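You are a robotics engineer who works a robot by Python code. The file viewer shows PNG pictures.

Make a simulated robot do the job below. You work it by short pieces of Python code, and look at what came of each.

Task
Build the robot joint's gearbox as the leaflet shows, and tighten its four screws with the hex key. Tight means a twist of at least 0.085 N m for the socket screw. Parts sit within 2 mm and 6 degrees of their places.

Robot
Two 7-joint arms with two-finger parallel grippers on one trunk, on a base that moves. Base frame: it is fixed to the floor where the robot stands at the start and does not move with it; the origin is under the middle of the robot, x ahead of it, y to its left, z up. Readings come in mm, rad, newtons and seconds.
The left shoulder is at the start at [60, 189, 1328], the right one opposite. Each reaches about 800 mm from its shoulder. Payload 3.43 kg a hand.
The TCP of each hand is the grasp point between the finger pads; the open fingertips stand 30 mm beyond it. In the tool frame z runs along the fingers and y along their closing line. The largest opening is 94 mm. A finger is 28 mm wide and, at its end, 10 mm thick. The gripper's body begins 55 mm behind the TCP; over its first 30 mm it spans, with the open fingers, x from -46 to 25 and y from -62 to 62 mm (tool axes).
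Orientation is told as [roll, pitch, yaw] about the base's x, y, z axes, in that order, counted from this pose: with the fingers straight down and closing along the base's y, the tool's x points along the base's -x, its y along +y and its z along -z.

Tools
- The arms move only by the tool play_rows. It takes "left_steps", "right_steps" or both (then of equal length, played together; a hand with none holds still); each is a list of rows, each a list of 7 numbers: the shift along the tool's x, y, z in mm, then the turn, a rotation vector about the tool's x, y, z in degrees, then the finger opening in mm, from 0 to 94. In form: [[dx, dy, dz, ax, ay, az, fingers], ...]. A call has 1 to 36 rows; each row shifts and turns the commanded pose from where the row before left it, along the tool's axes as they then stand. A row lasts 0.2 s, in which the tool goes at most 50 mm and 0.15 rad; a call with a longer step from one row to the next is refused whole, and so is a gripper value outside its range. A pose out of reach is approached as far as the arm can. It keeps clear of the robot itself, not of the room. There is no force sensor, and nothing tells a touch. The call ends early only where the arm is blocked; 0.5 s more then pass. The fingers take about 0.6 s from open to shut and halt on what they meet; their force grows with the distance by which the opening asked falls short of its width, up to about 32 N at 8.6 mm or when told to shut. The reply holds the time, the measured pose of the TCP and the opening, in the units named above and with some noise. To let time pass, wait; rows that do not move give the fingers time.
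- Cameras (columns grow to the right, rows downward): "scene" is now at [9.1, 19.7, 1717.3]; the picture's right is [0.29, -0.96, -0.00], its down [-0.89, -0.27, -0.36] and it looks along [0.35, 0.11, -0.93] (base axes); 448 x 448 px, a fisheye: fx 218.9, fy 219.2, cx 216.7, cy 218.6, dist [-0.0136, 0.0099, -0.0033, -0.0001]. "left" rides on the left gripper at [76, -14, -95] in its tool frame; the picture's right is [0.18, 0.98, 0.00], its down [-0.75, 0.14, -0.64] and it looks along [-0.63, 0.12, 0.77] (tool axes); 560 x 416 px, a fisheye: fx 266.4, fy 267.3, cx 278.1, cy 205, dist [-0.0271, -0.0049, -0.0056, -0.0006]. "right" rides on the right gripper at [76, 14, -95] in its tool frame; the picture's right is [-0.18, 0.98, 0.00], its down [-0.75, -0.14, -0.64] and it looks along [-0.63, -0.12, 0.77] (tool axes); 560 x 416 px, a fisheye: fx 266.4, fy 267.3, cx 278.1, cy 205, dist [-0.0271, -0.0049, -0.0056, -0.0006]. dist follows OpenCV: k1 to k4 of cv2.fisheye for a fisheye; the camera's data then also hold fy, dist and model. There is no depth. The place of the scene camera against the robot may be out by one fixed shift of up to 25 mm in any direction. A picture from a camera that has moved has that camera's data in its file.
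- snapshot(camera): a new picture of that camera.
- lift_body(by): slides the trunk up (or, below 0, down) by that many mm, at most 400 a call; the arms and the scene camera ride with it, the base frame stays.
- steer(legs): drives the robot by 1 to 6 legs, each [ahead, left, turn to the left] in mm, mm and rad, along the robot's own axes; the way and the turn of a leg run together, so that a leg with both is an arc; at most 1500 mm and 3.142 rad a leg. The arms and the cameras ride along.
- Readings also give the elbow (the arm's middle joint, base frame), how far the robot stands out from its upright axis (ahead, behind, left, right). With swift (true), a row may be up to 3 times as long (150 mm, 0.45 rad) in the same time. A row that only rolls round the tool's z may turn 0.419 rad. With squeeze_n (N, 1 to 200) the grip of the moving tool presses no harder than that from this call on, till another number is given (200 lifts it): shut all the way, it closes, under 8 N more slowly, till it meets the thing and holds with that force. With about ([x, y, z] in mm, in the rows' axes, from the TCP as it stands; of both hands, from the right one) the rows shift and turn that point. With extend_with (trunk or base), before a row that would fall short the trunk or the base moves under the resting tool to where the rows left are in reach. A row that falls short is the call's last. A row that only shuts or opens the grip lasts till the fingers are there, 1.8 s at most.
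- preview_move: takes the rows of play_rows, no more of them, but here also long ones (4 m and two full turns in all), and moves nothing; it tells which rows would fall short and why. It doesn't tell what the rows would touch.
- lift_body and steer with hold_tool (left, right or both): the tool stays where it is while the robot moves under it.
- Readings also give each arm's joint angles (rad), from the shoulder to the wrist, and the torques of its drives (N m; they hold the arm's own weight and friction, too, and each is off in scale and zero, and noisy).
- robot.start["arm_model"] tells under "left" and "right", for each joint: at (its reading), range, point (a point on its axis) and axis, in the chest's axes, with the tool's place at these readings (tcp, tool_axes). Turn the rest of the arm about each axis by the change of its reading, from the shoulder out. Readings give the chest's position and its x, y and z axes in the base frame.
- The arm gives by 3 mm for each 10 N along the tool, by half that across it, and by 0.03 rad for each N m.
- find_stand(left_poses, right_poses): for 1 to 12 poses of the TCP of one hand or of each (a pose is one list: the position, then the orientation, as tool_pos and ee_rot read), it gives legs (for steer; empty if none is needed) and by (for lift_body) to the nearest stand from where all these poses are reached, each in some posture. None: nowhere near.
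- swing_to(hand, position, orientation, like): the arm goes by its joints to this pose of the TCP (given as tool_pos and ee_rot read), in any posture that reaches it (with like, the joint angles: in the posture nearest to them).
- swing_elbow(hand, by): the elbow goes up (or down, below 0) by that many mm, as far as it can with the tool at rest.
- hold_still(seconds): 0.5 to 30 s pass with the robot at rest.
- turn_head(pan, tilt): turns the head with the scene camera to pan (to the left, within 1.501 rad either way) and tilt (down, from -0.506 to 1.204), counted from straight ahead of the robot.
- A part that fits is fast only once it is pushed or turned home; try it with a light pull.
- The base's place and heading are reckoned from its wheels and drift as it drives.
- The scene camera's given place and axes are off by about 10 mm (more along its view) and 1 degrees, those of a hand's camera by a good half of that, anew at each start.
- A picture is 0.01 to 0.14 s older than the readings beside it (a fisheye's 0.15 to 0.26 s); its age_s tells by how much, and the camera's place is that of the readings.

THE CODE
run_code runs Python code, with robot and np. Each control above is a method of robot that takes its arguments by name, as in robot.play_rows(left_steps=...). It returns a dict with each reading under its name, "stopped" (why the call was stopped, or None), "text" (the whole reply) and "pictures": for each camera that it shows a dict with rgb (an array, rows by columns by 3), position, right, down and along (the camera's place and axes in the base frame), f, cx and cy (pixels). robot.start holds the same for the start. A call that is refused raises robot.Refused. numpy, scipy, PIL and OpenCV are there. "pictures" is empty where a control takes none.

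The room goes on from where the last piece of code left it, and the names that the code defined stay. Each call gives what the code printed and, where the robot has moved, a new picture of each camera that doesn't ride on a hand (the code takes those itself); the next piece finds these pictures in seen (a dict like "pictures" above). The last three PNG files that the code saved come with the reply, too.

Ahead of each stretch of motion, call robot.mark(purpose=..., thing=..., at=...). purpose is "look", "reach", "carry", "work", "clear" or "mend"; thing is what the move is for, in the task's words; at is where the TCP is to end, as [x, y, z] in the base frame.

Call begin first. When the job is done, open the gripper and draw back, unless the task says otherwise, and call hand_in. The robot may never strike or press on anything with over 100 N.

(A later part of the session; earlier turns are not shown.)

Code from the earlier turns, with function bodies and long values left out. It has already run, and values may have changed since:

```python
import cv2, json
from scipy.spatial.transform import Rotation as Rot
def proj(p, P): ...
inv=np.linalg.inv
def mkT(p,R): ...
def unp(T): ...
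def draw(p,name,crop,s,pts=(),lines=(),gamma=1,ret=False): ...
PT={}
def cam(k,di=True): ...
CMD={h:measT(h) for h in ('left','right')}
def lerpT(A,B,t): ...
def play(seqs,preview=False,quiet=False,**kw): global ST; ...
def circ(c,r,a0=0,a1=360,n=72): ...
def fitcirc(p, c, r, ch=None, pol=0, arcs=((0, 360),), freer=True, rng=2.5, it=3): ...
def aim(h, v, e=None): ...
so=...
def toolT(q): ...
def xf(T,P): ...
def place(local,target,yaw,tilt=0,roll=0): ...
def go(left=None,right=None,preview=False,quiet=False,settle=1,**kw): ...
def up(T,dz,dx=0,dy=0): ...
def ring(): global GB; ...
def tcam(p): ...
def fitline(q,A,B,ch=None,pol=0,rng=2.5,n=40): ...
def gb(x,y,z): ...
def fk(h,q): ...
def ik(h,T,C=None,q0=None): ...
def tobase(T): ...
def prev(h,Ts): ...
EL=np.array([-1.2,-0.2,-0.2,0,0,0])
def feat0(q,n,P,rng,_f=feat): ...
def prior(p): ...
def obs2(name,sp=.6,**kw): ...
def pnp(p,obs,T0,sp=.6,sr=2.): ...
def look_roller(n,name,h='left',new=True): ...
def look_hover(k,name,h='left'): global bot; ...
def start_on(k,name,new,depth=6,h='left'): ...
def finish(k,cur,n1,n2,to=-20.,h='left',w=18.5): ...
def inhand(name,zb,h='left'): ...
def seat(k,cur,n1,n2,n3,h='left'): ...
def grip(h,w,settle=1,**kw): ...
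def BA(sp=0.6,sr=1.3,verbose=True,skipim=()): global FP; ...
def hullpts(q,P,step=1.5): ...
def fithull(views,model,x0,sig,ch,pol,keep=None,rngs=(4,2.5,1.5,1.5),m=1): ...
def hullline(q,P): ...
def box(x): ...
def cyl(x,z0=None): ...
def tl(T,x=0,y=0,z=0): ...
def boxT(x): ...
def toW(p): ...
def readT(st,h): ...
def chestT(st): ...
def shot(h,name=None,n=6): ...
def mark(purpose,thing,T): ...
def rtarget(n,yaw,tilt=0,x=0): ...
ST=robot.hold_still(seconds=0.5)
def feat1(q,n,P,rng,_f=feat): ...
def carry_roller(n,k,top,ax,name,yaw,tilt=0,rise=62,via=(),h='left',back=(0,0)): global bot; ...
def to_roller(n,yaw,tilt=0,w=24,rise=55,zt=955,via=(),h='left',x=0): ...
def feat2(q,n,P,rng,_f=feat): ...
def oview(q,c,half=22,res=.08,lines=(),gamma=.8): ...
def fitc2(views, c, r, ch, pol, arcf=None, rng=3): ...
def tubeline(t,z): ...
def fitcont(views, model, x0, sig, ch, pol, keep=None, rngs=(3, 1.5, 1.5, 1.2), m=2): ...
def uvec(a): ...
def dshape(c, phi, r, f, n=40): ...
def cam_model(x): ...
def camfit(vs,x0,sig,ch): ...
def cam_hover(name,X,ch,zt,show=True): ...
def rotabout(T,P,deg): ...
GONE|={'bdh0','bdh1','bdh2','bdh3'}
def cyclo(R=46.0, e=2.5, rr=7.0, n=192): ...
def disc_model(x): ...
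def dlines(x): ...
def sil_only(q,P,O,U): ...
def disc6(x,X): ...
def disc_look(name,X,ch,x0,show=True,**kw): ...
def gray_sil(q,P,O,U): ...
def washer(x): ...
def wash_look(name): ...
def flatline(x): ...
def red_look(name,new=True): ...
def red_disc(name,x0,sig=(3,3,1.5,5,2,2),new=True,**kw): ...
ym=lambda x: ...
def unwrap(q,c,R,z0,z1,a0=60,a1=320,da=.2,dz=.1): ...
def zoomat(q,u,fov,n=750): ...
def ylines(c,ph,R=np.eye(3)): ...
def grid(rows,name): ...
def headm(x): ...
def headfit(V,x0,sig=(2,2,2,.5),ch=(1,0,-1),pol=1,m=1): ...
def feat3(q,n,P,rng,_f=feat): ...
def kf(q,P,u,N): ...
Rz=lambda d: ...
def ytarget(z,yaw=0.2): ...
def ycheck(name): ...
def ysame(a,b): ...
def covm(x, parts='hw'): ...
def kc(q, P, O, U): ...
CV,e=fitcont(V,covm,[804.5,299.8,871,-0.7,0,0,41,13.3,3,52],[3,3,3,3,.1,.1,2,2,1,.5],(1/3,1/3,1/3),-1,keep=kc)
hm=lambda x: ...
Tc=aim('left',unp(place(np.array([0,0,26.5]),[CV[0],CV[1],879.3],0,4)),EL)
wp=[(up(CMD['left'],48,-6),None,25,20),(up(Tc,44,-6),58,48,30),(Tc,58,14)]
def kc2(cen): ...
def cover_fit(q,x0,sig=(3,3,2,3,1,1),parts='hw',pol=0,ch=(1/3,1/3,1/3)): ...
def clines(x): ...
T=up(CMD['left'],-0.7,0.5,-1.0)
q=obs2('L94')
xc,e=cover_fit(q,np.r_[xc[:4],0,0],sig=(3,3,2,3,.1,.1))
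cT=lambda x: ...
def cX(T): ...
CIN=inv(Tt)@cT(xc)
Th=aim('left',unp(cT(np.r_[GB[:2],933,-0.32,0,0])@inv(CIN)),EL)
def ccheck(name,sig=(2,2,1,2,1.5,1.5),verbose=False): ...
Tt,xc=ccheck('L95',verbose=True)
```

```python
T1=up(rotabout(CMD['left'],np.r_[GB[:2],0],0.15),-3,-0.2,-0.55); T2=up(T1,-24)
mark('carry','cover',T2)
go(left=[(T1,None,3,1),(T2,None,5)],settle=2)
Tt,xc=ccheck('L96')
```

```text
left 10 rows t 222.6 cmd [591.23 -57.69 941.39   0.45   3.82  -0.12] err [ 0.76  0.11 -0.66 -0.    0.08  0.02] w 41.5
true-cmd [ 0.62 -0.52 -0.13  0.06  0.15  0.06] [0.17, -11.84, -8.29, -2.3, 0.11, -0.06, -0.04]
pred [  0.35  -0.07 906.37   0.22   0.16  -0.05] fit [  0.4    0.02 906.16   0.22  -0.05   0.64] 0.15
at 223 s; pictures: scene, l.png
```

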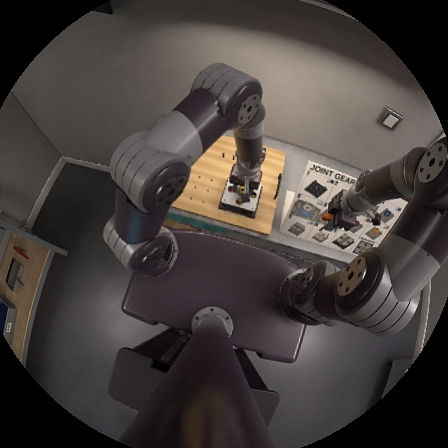

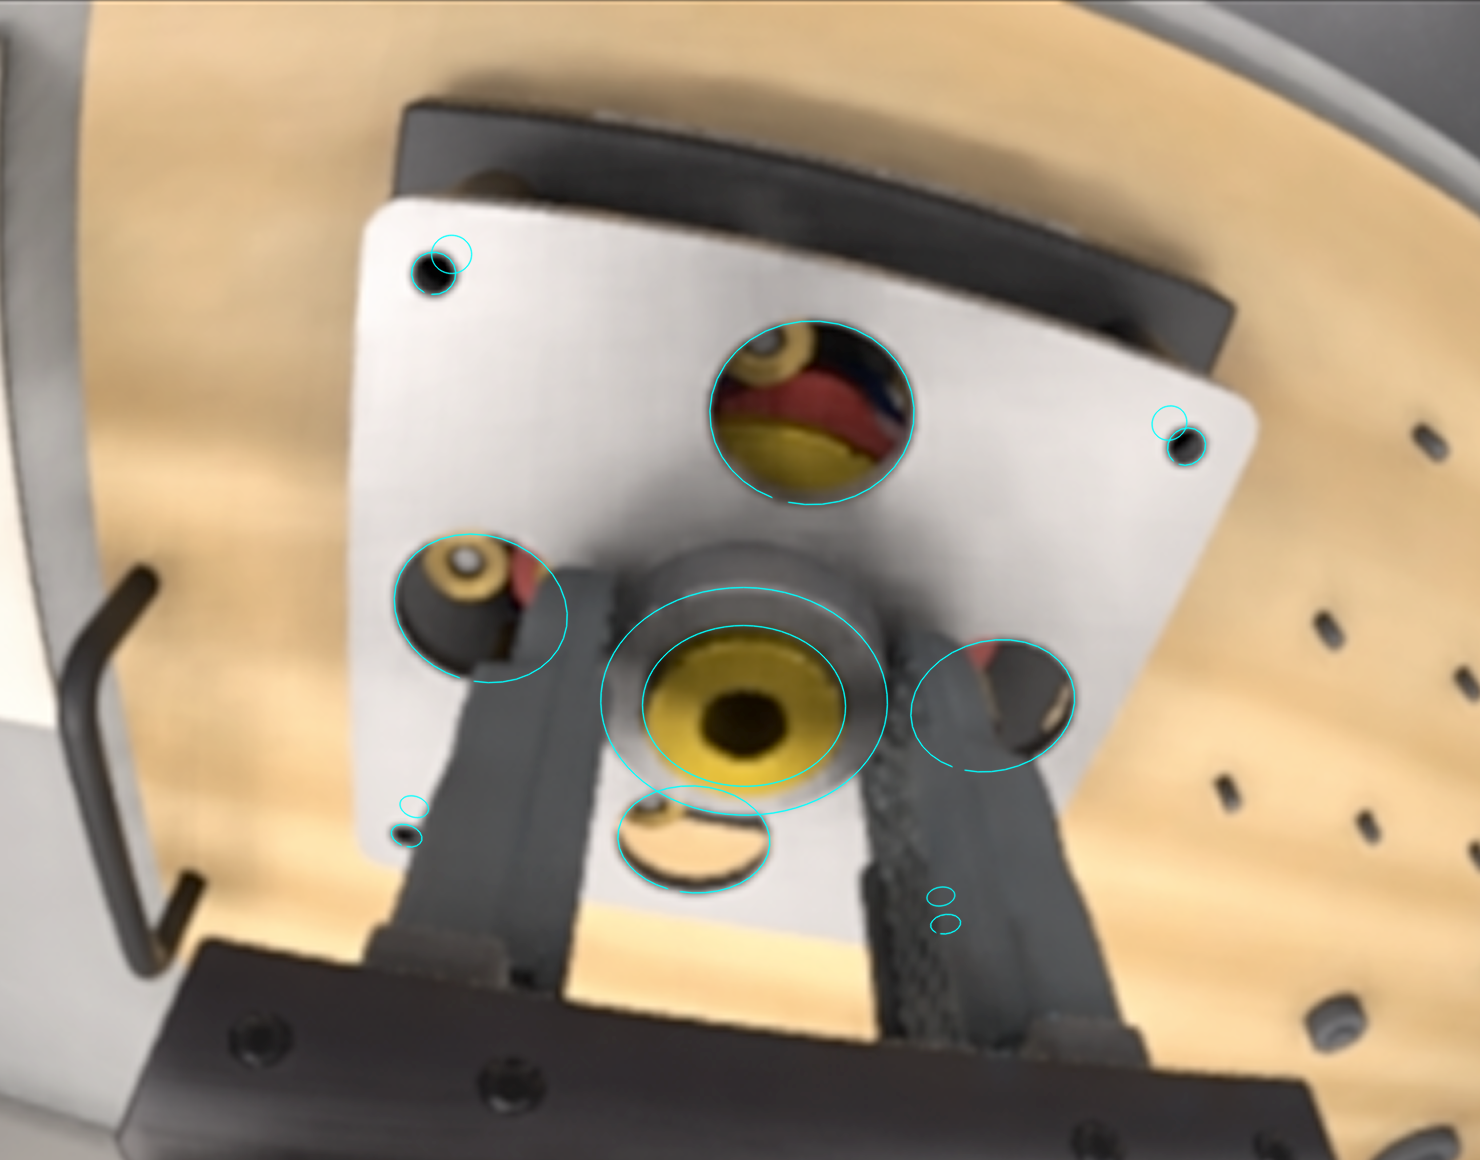

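```python
def ccheck2(name,new=True,sig=(2,2,1,2,.3,.3),x0=None):
    if new: shot('left',name,12)
    q=obs2(name,only='p',skip=['pin%d'%k for k in (1,2,3,4,5,6,8)]); Tt=toolT(q); print('true-cmd',unp(Tt)-unp(CMD['left']),ST['left_joint torques'])
    x0=cX(Tt@CIN) if x0 is None else x0; x,e=cover_fit(q,x0,sig=sig); o=np.r_[GB[:2],0,-0.32,0,0]; print('pred',x0-o,'fit',x-o,e)
    T=cT(x); H=[xf(T,np.array([s*52.,t*52.,0])) for s,t in ((-1,-1),(1,-1),(1,1),(-1,1))]
    print('holes-posts',[np.round(h-PT[n],2).tolist() for h,n in zip(H,so)])
    ims=[oview(q,np.r_[PT[n][:2],898.5],half=8,res=.04,lines=[circ(PT[n],2.7)],gamma=.45) for n in ('so0','so3')]; grid([ims],'l.png')
    return Tt,x
Tt,xc=ccheck2('L96',new=False)
```

```text
L96 DI [-0.75 -0.01 -0.54 -1.26  1.07 -0.44] {'p01': [-0.0, 0.1], 'p02': [-0.1, 0.1], 'p10': [-0.1, 0.1], 'p11': [0.0, 0.1], 'p12': [-0.0, -0.1], 'p20': [0.0, -0.0], 'p21': [0.2, 0.1], 'p22': [0.0, -0.1]}
true-cmd [ 0.62 -0.52 -0.13  0.06  0.15  0.06] [0.17, -11.84, -8.29, -2.3, 0.11, -0.06, -0.04]
pred [  0.35  -0.07 906.37   0.22   0.16  -0.05] fit [  0.41   0.02 906.16   0.23   0.03   0.59] 0.17
holes-posts [[0.54, -0.28, 8.15], [0.71, 0.15, 7.07], [0.28, 0.32, 7.12], [0.11, -0.11, 8.2]]
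at 223 s; pictures: l.png
```

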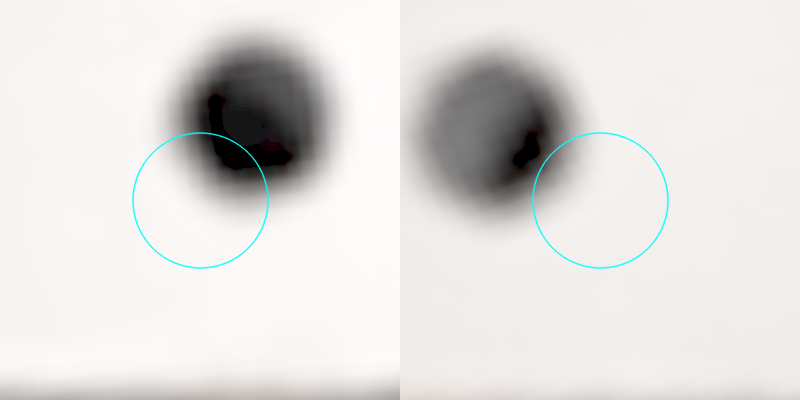

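```python
q=cam('L96'); ims=[]
for n in ('pin0','pin7','pin2'):
    P=PT[n]; r=fitcirc(q,P,2.4,(0,0,1),-1,rng=2); print(n,r[0]-P,r[1:]); ims.append(oview(q,P,half=10,res=.04,lines=[circ(P,2.4),circ(P+[0,0,1],7)],gamma=.6))
grid([ims],'l.png')
for k in ('L92','L89'):
    for n in ('pin0','pin7','pin8','pin6'):
        P=PT[n]; r=fitcirc(cam(k),P,2.4,(0,0,1),-1,rng=2); print(k,n,r[0]-P,r[1:])
```

```text
pin0 [ 0.2  -0.05  0.  ] (np.float64(1.8959872695052988), 0.0575377516719066)
pin7 [-0.2   0.13  0.  ] (np.float64(1.8562250977910415), 0.09018573928164138)
pin2 [ 0.08 -0.17  0.  ] (np.float64(1.818217904272315), 0.08011832165486055)
L92 pin0 [ 0.02 -0.21  0.  ] (np.float64(1.902010054608002), 0.06249001651522495)
L92 pin7 [ 0.01 -0.09  0.  ] (np.float64(2.065940729097868), 0.08208753595964784)
L92 pin8 [ 0.1  -0.08  0.  ] (np.float64(2.016599744142208), 0.12405996853798062)
L92 pin6 [ 0.1  -0.02  0.  ] (np.float64(2.026708189299039), 0.06949250357340135)
L89 pin0 [ 0.07 -0.09  0.  ] (np.float64(1.926718401113424), 0.051271390668744005)
L89 pin7 [ 0.   -0.07  0.  ] (np.float64(1.9570602750089205), 0.06416773781159459)
L89 pin8 [ 0.08 -0.06  0.  ] (np.float64(1.9465011032693722), 0.05503390997756876)
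L89 pin6 [ 0.   -0.07  0.  ] (np.float64(1.9338063496254958), 0.09143561019082973)
at 223 s; pictures: l.png
```

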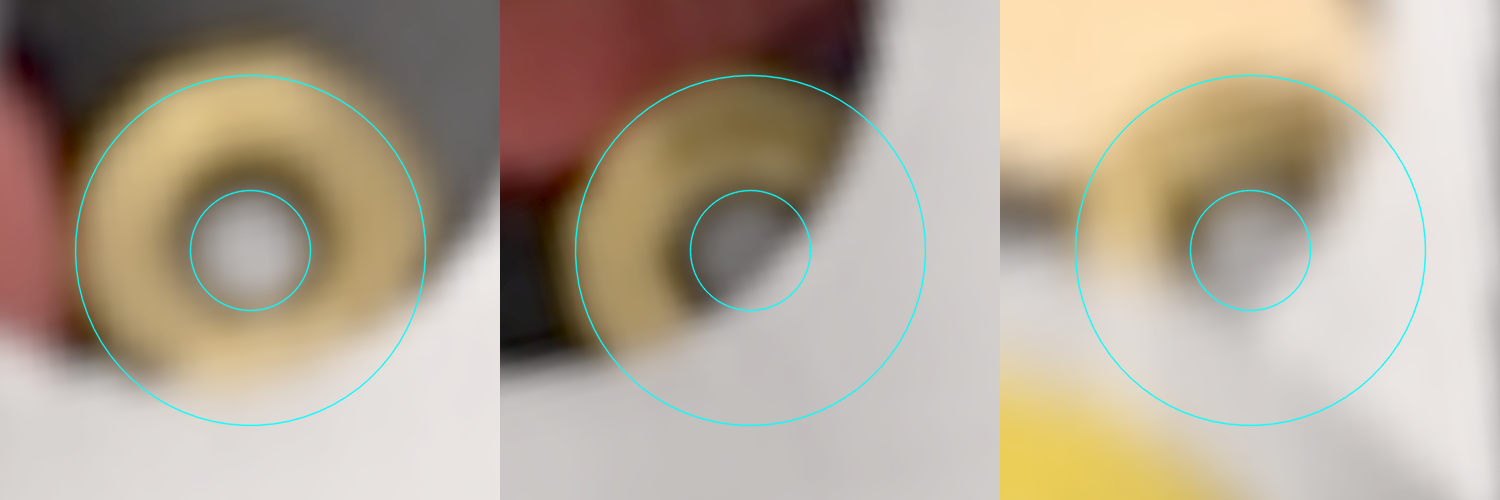

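```python
T1=up(rotabout(CMD['left'],np.r_[GB[:2],0],-0.2),-1.0,-0.3,0); T2=up(T1,-2.2)
mark('carry','cover',T2)
play({'left':[(T1,0),(lerpT(T1,T2,.6),0),(T2,0),(T2,0),(T2,0)]})
Tt,xc=ccheck2('L97')
```

```text
left 5 rows t 223.7 cmd [590.93 -57.69 938.19   0.25   3.82  -0.12] err [-0.98 -1.19  0.59 -0.28  0.05  0.01] w 41.5
L97 DI [ 0.12  0.85  0.91 -0.92  3.01 -3.49] {'pin0': [0.0, 0.2], 'p01': [-0.1, -0.0], 'p02': [-0.0, -0.1], 'p10': [-0.0, 0.1], 'p11': [0.0, -0.0], 'p12': [0.1, -0.1], 'p20': [0.0, 0.1], 'p21': [0.1, 0.0], 'p22': [0.2, 0.0]}
true-cmd [ 0.21 -0.43  0.59 -0.02  0.1   0.01] [0.36, -10.62, -7.19, -1.79, -0.03, -0.13, 0.04]
pred [ -0.4   -0.01 903.89  -0.06   0.11   0.  ] fit [ -0.32   0.07 903.71  -0.02  -0.02   0.31] 0.16
holes-posts [[-0.42, 0.0, 5.49], [-0.26, -0.03, 4.93], [-0.23, 0.14, 4.89], [-0.39, 0.17, 5.45]]
at 224 s; pictures: scene, l.png
```

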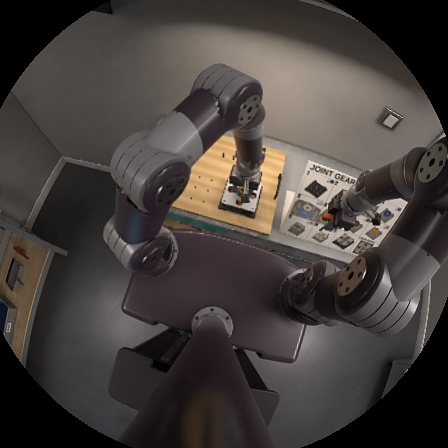

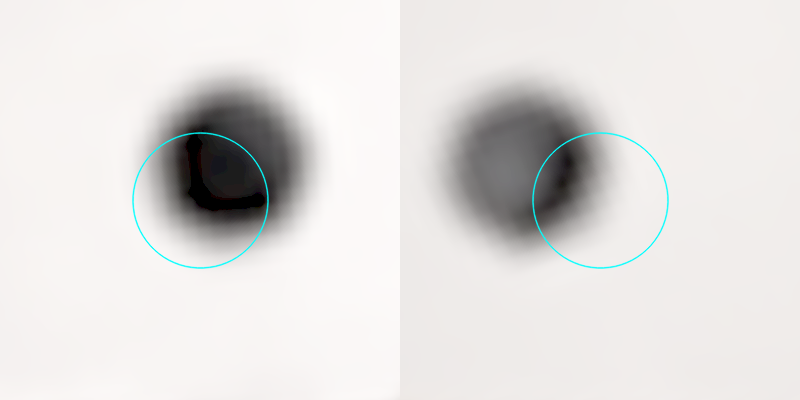

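```python
T=CMD['left']; mark('clear','cover',T)
play({'left':[(T,54)]*3})
Tt,xc=ccheck2('L98',x0=np.r_[xc[:4],0,0],sig=(2,2,1,2,.05,.05))
draw(cam('L98'),'l2.png',(100,0,470,290),4,lines=clines(xc),gamma=.8)
```

```text
left 3 rows t 224.7 cmd [590.93 -57.69 938.19   0.25   3.82  -0.12] err [-0.93 -0.47 -0.3  -0.4  -0.   -0.05] w 53.6
L98 DI [-0.42  0.37  0.58 -2.41  2.28 -0.88] {'pin0': [0.0, -0.1], 'p01': [-0.0, 0.1], 'p02': [-0.1, -0.1], 'p10': [0.0, 0.1], 'p11': [0.0, 0.1], 'p12': [0.1, -0.0], 'p20': [-0.1, 0.1], 'p21': [0.0, -0.1], 'p22': [0.1, 0.0]}
true-cmd [-0.04 -0.41 -0.23 -0.27  0.12  0.04] [0.29, -11.37, -7.69, -2.22, 0.07, -0.13, -0.02]
pred [ -0.32   0.07 903.71  -0.02   0.     0.  ] fit [ -0.32   0.07 903.69  -0.23  -0.     0.05] 0.15
holes-posts [[-0.61, 0.2, 5.21], [-0.45, -0.22, 5.12], [-0.02, -0.06, 5.12], [-0.19, 0.36, 5.2]]
at 225 s; pictures: scene, l.png, l2.png
```

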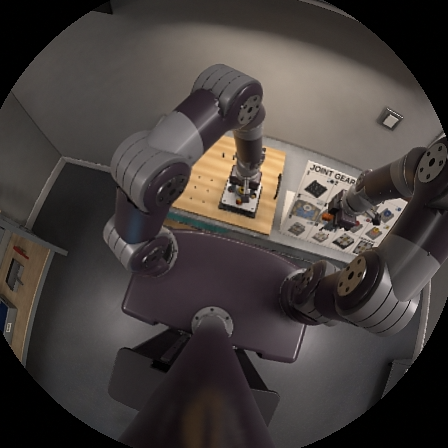

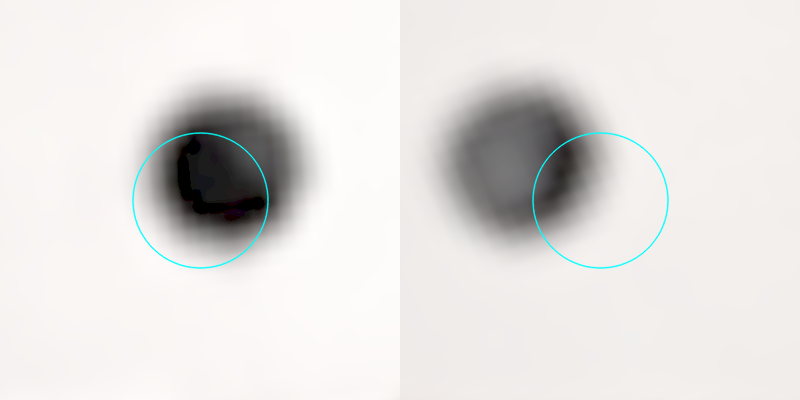

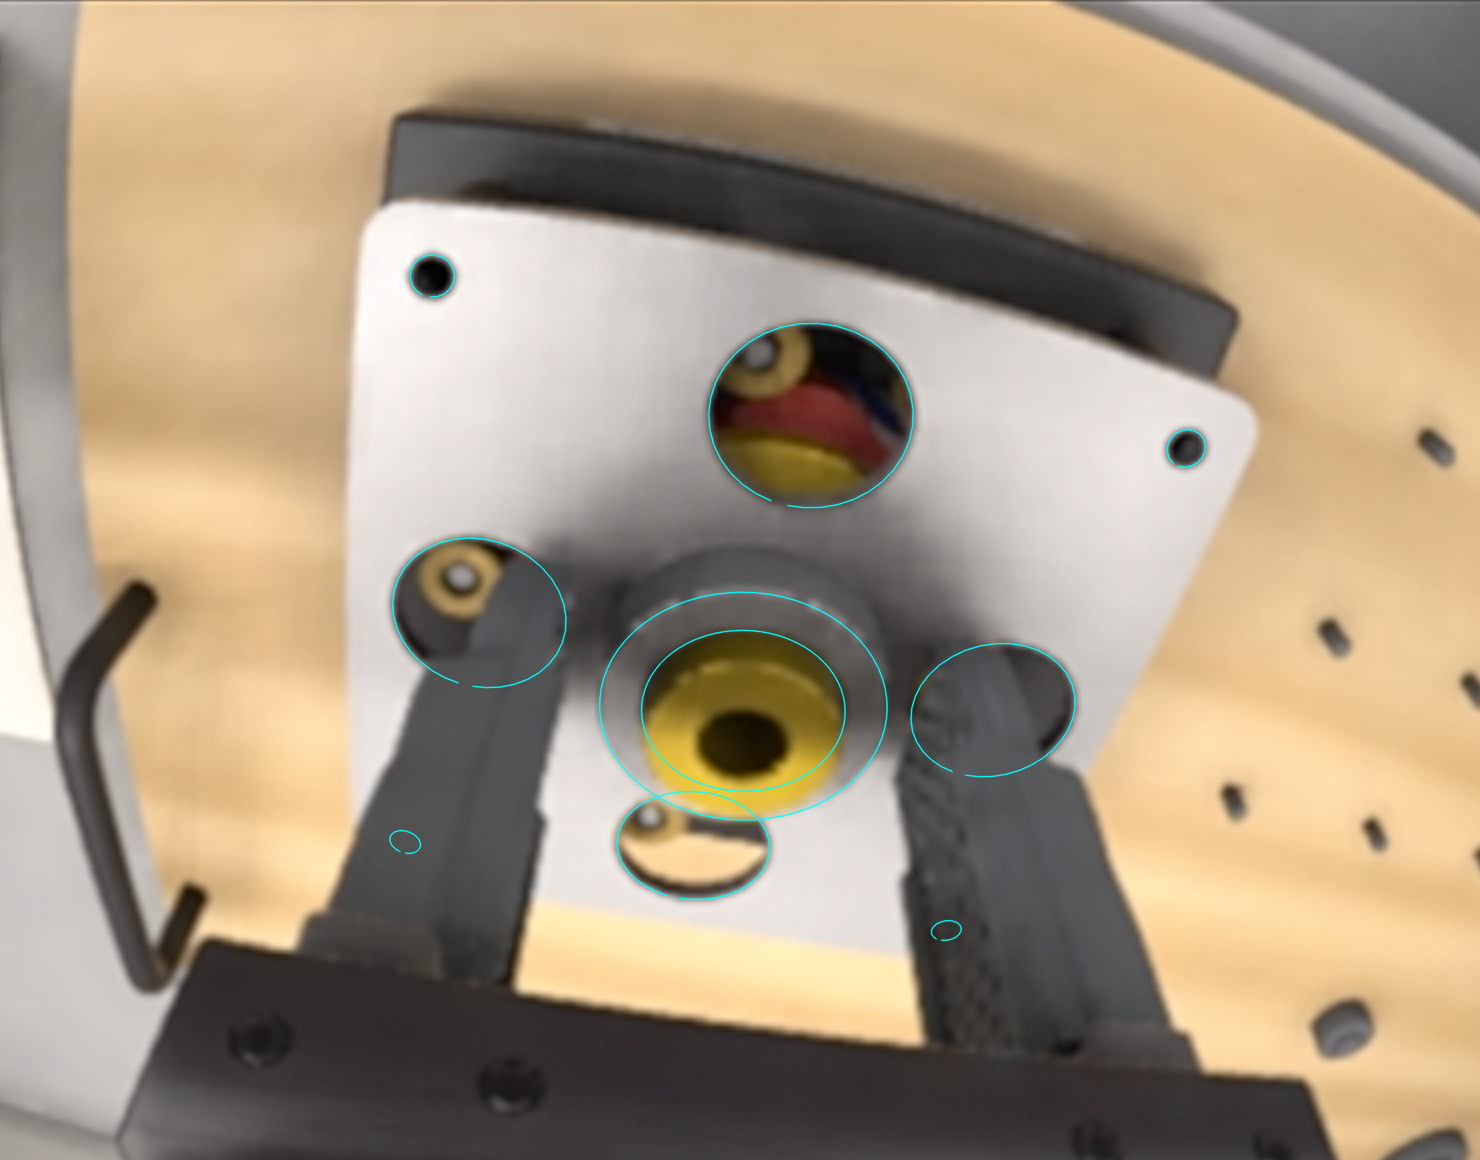

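```python
COV=xc.copy()
ims=[]
for k,n in [('L74','sc3'),('L25','sc3'),('L74','sc2'),('L45','sc0'),('L45','sc1'),('L15','sc2'),('L20','sc3'),('L87','sc0')]:
    q=cam(k); P=PT[n]; d=q['position']-P; s=np.cross([0,0,1.],d); s/=np.linalg.norm(s)
    a=np.arange(-10,10,.05); z=np.arange(886,850,-.05)
    G=np.r_[P[:2],0]+a[None,:,None]*s+z[:,None,None]*np.array([0,0,1.]); uv=proj(q,G).astype(np.float32)
    im=cv2.remap(q['rgb'],uv[...,0],uv[...,1],cv2.INTER_CUBIC); im=np.ascontiguousarray((255*(im/255.)**.7).astype(np.uint8))
    for zz in range(855,886,5): cv2.line(im,(0,int((886-zz)*20)),(60,int((886-zz)*20)),(0,0,255),1); cv2.putText(im,str(zz),(0,int((886-zz)*20)-3),0,.5,(0,0,255),1)
    for xx in (-5,-4,4,5): cv2.line(im,(200+xx*20,0),(200+xx*20,30),(0,0,255),1)
    ims.append(im)
grid([ims[:4],ims[4:]],'y.png')
```

```text
at 225 s; pictures: y.png
```

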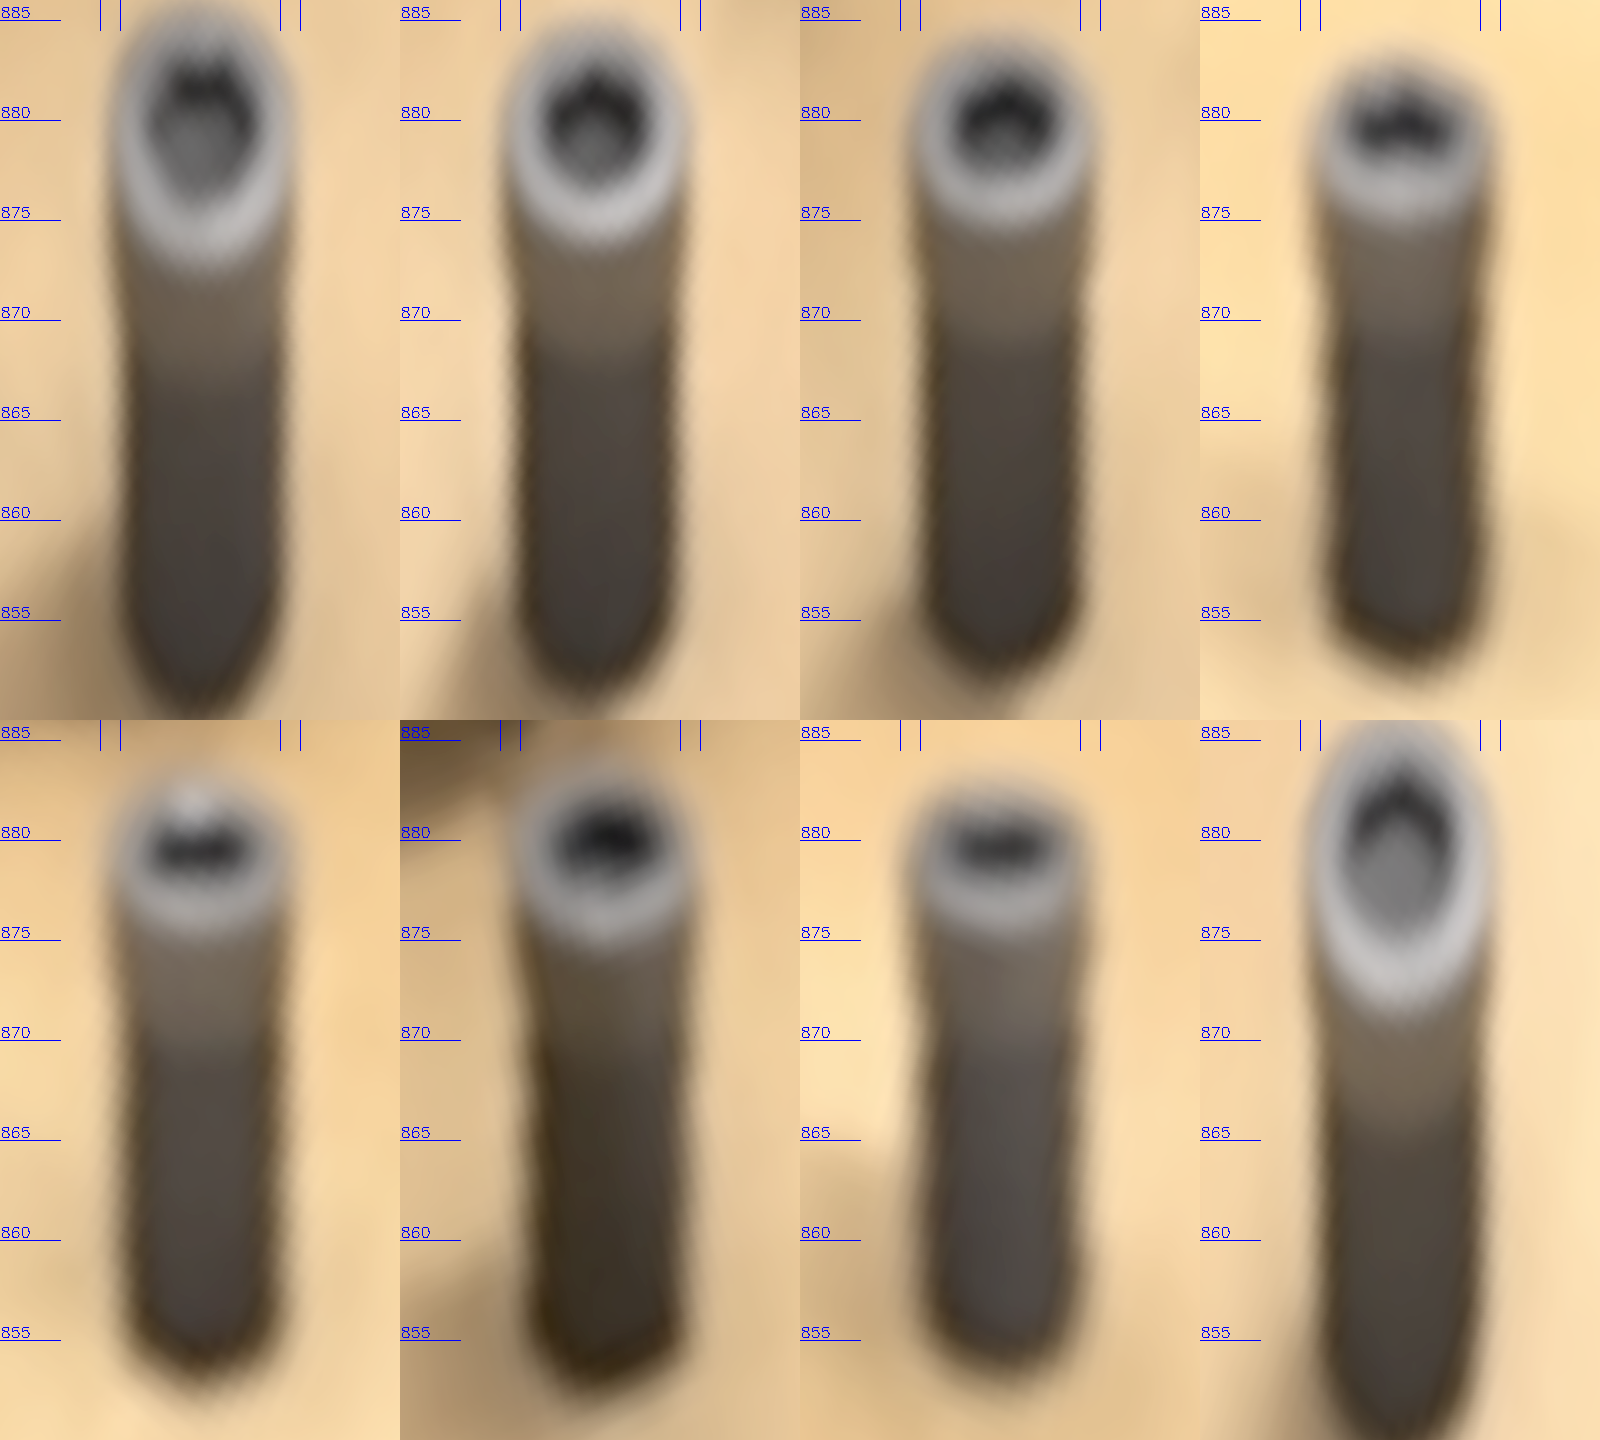

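```python
for n in so: GONE.add(n)
for k in range(9): GONE.add('pin%d'%k)
GONE.add('shaft')
TC=cT(COV); CH={'ch%d'%i:xf(TC,np.array([s*52.,t*52.,0])) for i,(s,t) in enumerate(((-1,-1),(1,-1),(1,1),(-1,1)))}
EL[:]=[0.4,0.0,-0.3,-0.1,0.05,-0.1]
Ts=aim('left',np.r_[PT['sc3'][:2],905.9,0,0,0],EL)
wp=[(up(CMD['left'],40),None,22,16),(up(Ts,42),23,46,28),(Ts,23,13)]
mark('reach','socket screw',Ts)
go(left=wp,settle=3)
def sclook(name,n,new=True):
    if new: shot('left',name,8)
    q=obs2(name,skip=[n]); Tt=toolT(q); print('true-cmd',unp(Tt)-unp(CMD['left']))
    y,e=headfit([q],np.r_[PT[n],4.68],sig=(2,2,.001,.2),m=0); print('head',y[:3]-PT[n],y[3],round(e,2),'in tool',xf(inv(Tt),y[:3]))
    draw(q,'l.png',(200,70,370,220),7,lines=[circ(y[:3],4.7),circ(y[:3]-[0,0,6],4.7)],gamma=.7); return Tt,y
Tt,y=sclook('L99','sc3')
```

```text
left 14 rows t 227.6 cmd [763.06  60.44 906.2    0.1   -0.05   0.1 ] err [-2.86 -0.25  1.48 -0.26  0.11 -0.22] w 22.7
L99 DI [-0.23  1.03  2.4   0.21  2.69 -1.97] {'tube': [0.2, 0.1], 'sc0': [-0.1, -0.1], 'sc1': [-0.0, -0.1], 'sc2': [0.1, 0.2]}
true-cmd [-0.62  0.29  0.29 -0.07  0.09 -0.18]
head [ 0.16 -0.11 -0.  ] 4.38937386901971 0.15 in tool [-1.17 -0.36 26.79]
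at 228 s; pictures: scene, l.png
```

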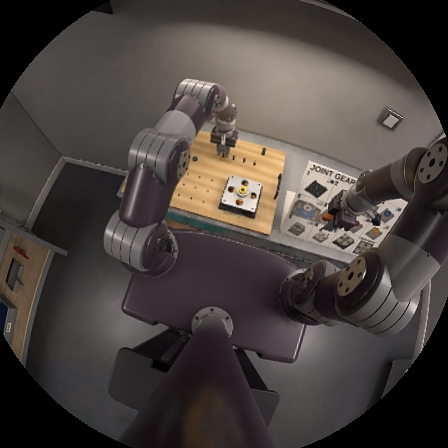

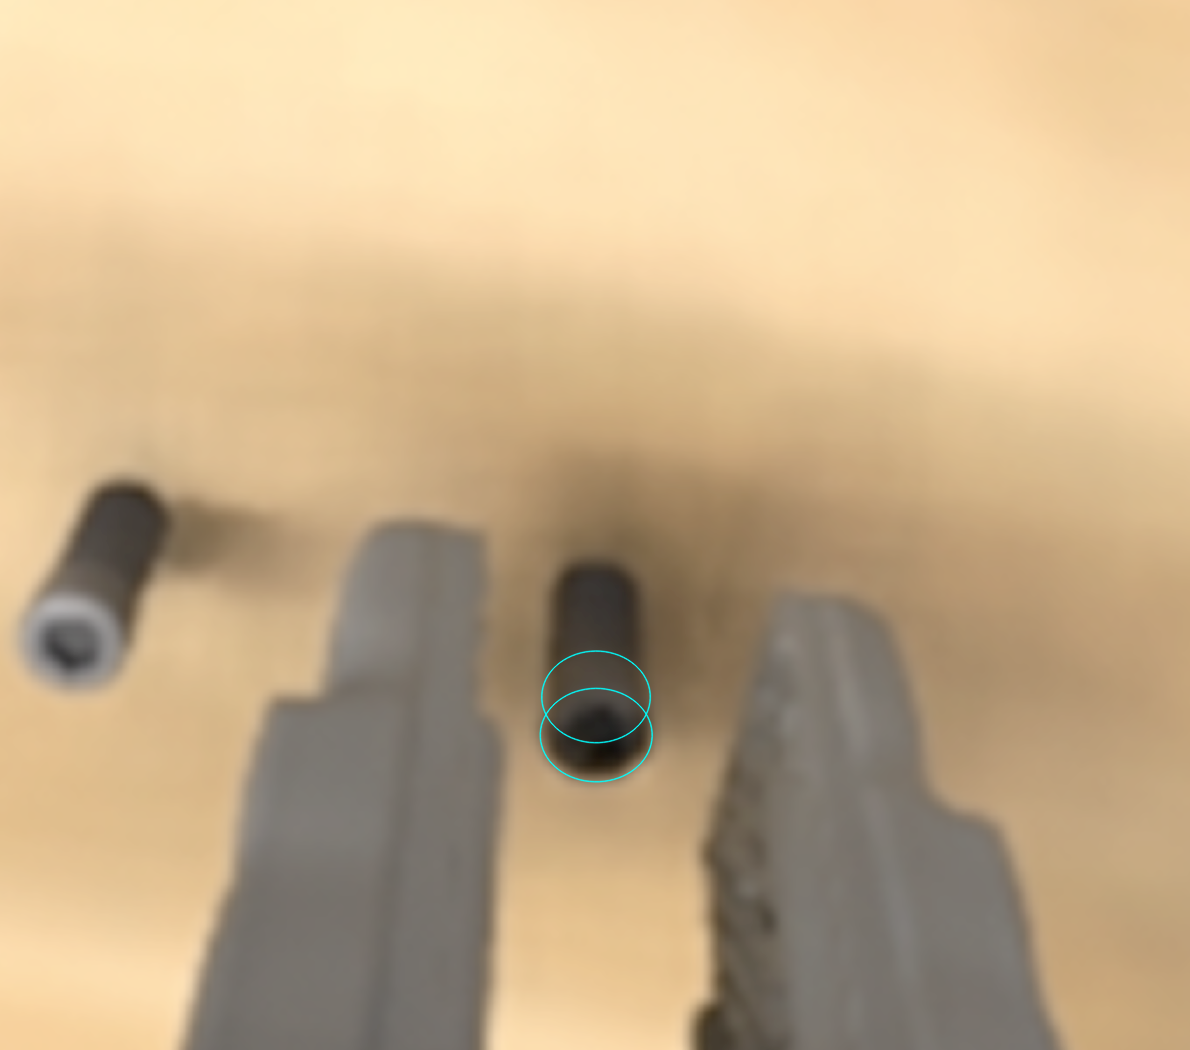

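```python
L0=xf(inv(Tt),y[:3])
T=tl(CMD['left'],L0[0]*.8,L0[1]*.8,(L0[2]-26.0)*.9)
play({'left':[(T,15),(T,0),(T,0)]},squeeze_n=12)
Tt,y=sclook('L100','sc3')
print(ST['left_gripper_width'])
```

```text
left 3 rows t 229.2 cmd [763.99  60.15 905.49   0.1   -0.05   0.1 ] err [-1.04  0.46  0.24 -0.17  0.15  0.13] w 9.1
L100 DI [-0.43  0.3   1.04  0.87  1.19 -2.81] {'tube': [0.5, -0.1], 'sc0': [-0.2, 0.1], 'sc1': [-0.1, 0.0], 'sc2': [0.1, -0.1]}
true-cmd [-0.2   0.34 -0.44 -0.    0.11  0.07]
head [ 1.11 -0.89  0.  ] 4.692332455123434 0.15 in tool [-0.75 -1.02 25.35]
9.1
at 229 s; pictures: scene, l.png
```

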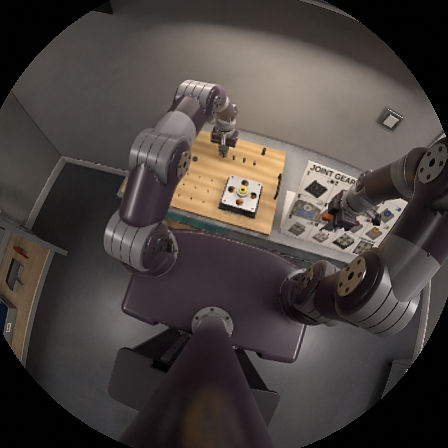

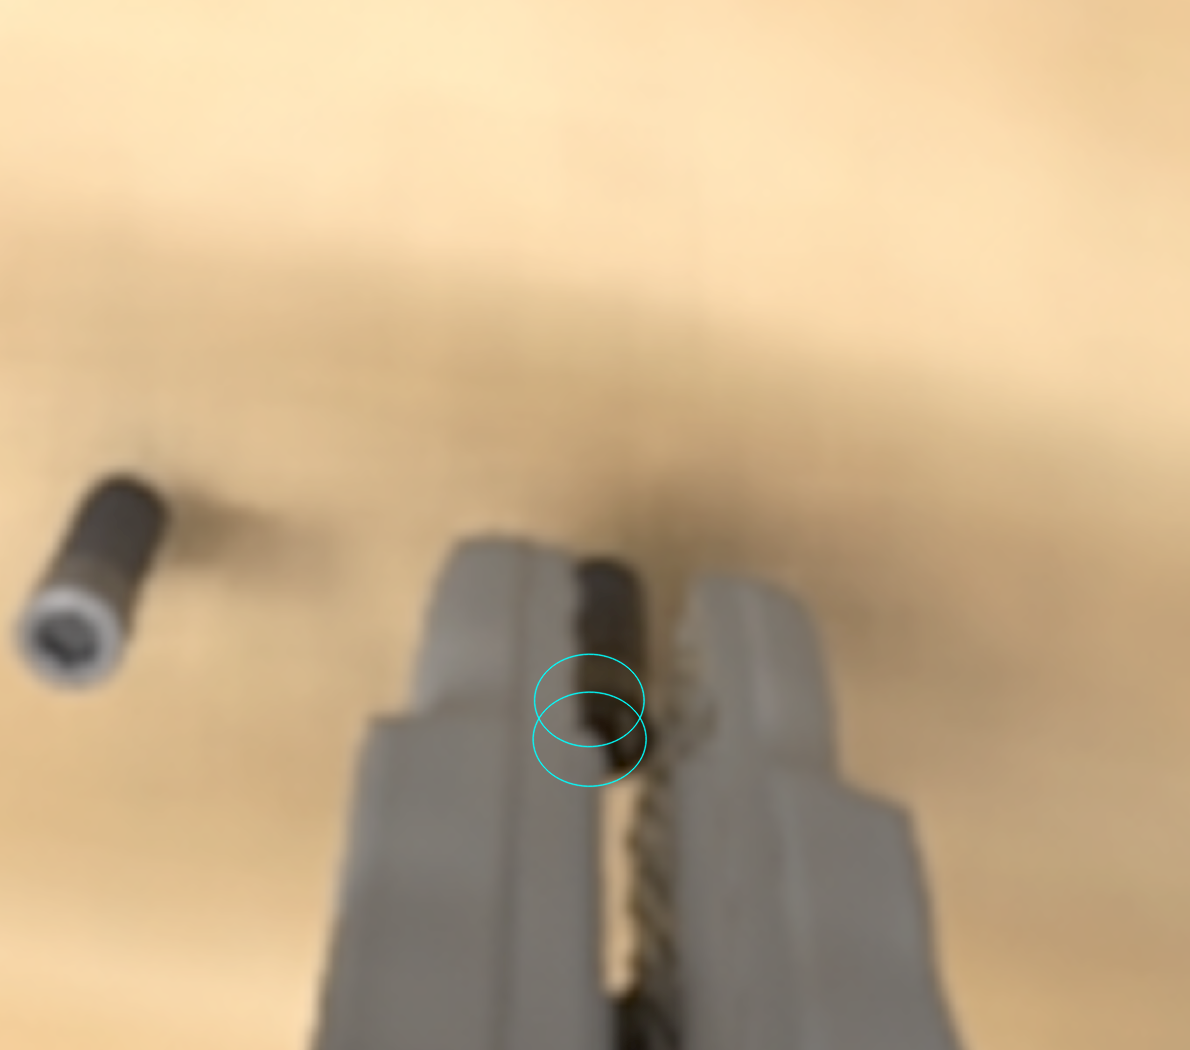

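```python
SIN=np.array([0.25,-0.1,25.35]); GONE.add('sc3')
EL[:]=[0.2,-0.4,0.0,-0.1,0.1,0.0]
tg=(CH['ch2']+PT['so2'])/2
Th=aim('left',unp(place(SIN,[tg[0],tg[1],903.7+24+4],0)),EL); print(unp(Th))
mark('carry','socket screw',Th)
go(left=[(up(CMD['left'],26),None,9,4),(up(CMD['left'],66,-14,-8),None,26,18),(up(Th,14),None,40,12),(Th,None,9)],settle=3)
def holelook(name,i,new=True,L=16):
    if new: shot('left',name,12)
    q=obs2(name); Tt=toolT(q); print('true-cmd',unp(Tt)-unp(CMD['left']),ST['left_joint torques'])
    x,e=cover_fit(q,COV,sig=(1,1,.3,1,.03,.03)); print('cover',x-COV,e)
    H=xf(cT(x),np.array([(-52,-52,0),(52,-52,0),(52,52,0),(-52,52,0)][i],float))
    tip=xf(Tt,SIN+[0,0,6+L]); print('tip-hole',tip-H,'head-hole',xf(Tt,SIN)-H)
    ls=[circ(H,3),circ(tip,2.5),circ(xf(Tt,SIN+[0,0,6]),2.5),circ(xf(Tt,SIN),4.7)]
    a=draw(q,'l.png',(255,110,315,190),12,lines=ls,gamma=.6,ret=True); b=draw(q,'l.png',(255,110,315,190),12,gamma=.6,ret=True); grid([[a,b]],'l.png')
    draw(q,'l2.png',(0,0,560,300),2,gamma=.8,lines=clines(x)); return Tt,H
Tt,H=holelook('L101',2)
```

```text
[644.97  -6.36 957.05   0.1   -0.1   -0.  ]
left 13 rows t 231.8 cmd [644.97  -6.36 957.05   0.1   -0.1   -0.  ] err [-1.72  0.48 -1.03 -0.12 -0.01  0.1 ] w 8.3
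L101 DI [-0.67  0.99 -1.29 -0.39  2.33 -1.26] {'p01': [-0.1, -0.1], 'p02': [0.0, -0.0], 'p10': [-0.1, -0.1], 'p11': [0.1, -0.1], 'p12': [0.1, -0.0], 'p20': [0.0, 0.1], 'p21': [0.1, 0.1], 'p22': [0.2, 0.1]}
true-cmd [-1.69  0.15  0.63  0.02  0.    0.15] [0.23, -11.68, -8.45, -3.01, 0.11, 0.0, -0.07]
cover [ 0.52  0.18 -0.19  0.07  0.    0.  ] 0.17
tip-hole [-2.42  0.45  6.89] head-hole [-2.38  0.39 28.89]
at 232 s; pictures: scene, l.png, l2.png
```

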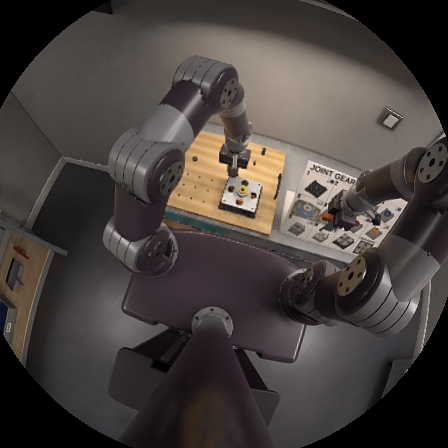

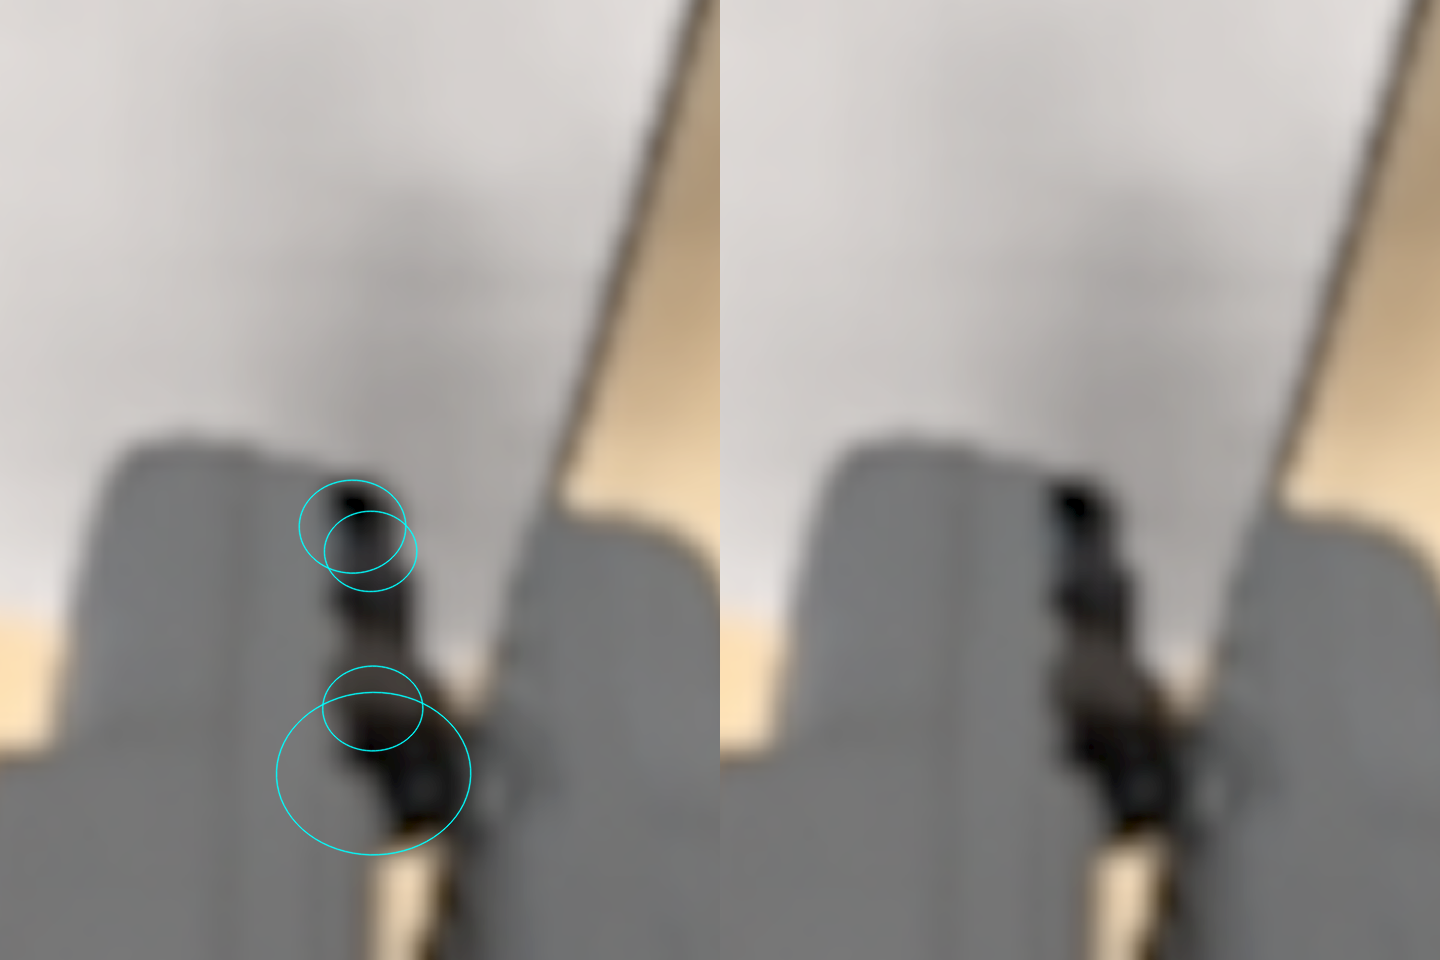

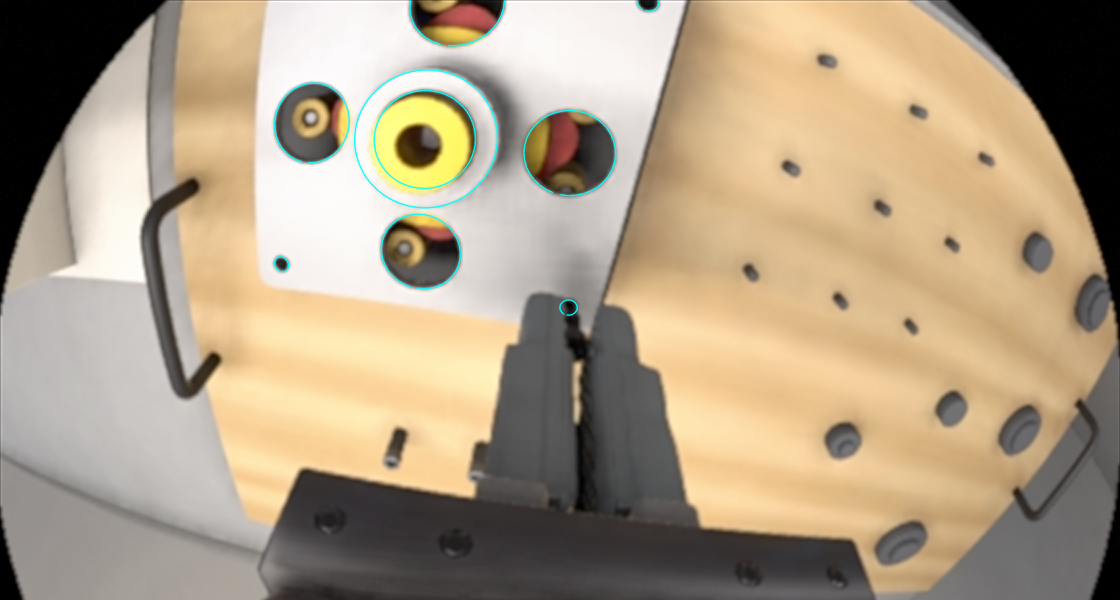

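```python
T=up(CMD['left'],-5.0,2.1,-0.4)
mark('carry','socket screw',T)
go(left=[(T,None,4)],settle=2)
Tt,H=holelook('L102',2,L=12)
```

```text
left 5 rows t 232.9 cmd [647.07  -6.76 952.05   0.1   -0.1   -0.  ] err [-1.35  0.69  0.02 -0.07  0.12  0.07] w 8.3
L102 DI [-0.24  0.89  0.45  0.65  1.07  0.05] {'p01': [-0.1, 0.1], 'p02': [-0.1, 0.1], 'p10': [-0.1, 0.0], 'p11': [0.0, -0.0], 'p12': [0.0, 0.0], 'p20': [0.2, -0.1], 'p21': [0.2, -0.0], 'p22': [0.1, -0.1]}
true-cmd [-0.44  0.78  0.2  -0.04  0.07  0.11] [0.22, -12.59, -8.18, -2.59, 0.07, -0.1, 0.03]
cover [ 0.14 -0.17  0.55  0.03 -0.   -0.  ] 0.17
tip-hole [1.33 1.03 4.7 ] head-hole [ 1.34  1.   22.7 ]
at 233 s; pictures: scene, l.png, l2.png
```

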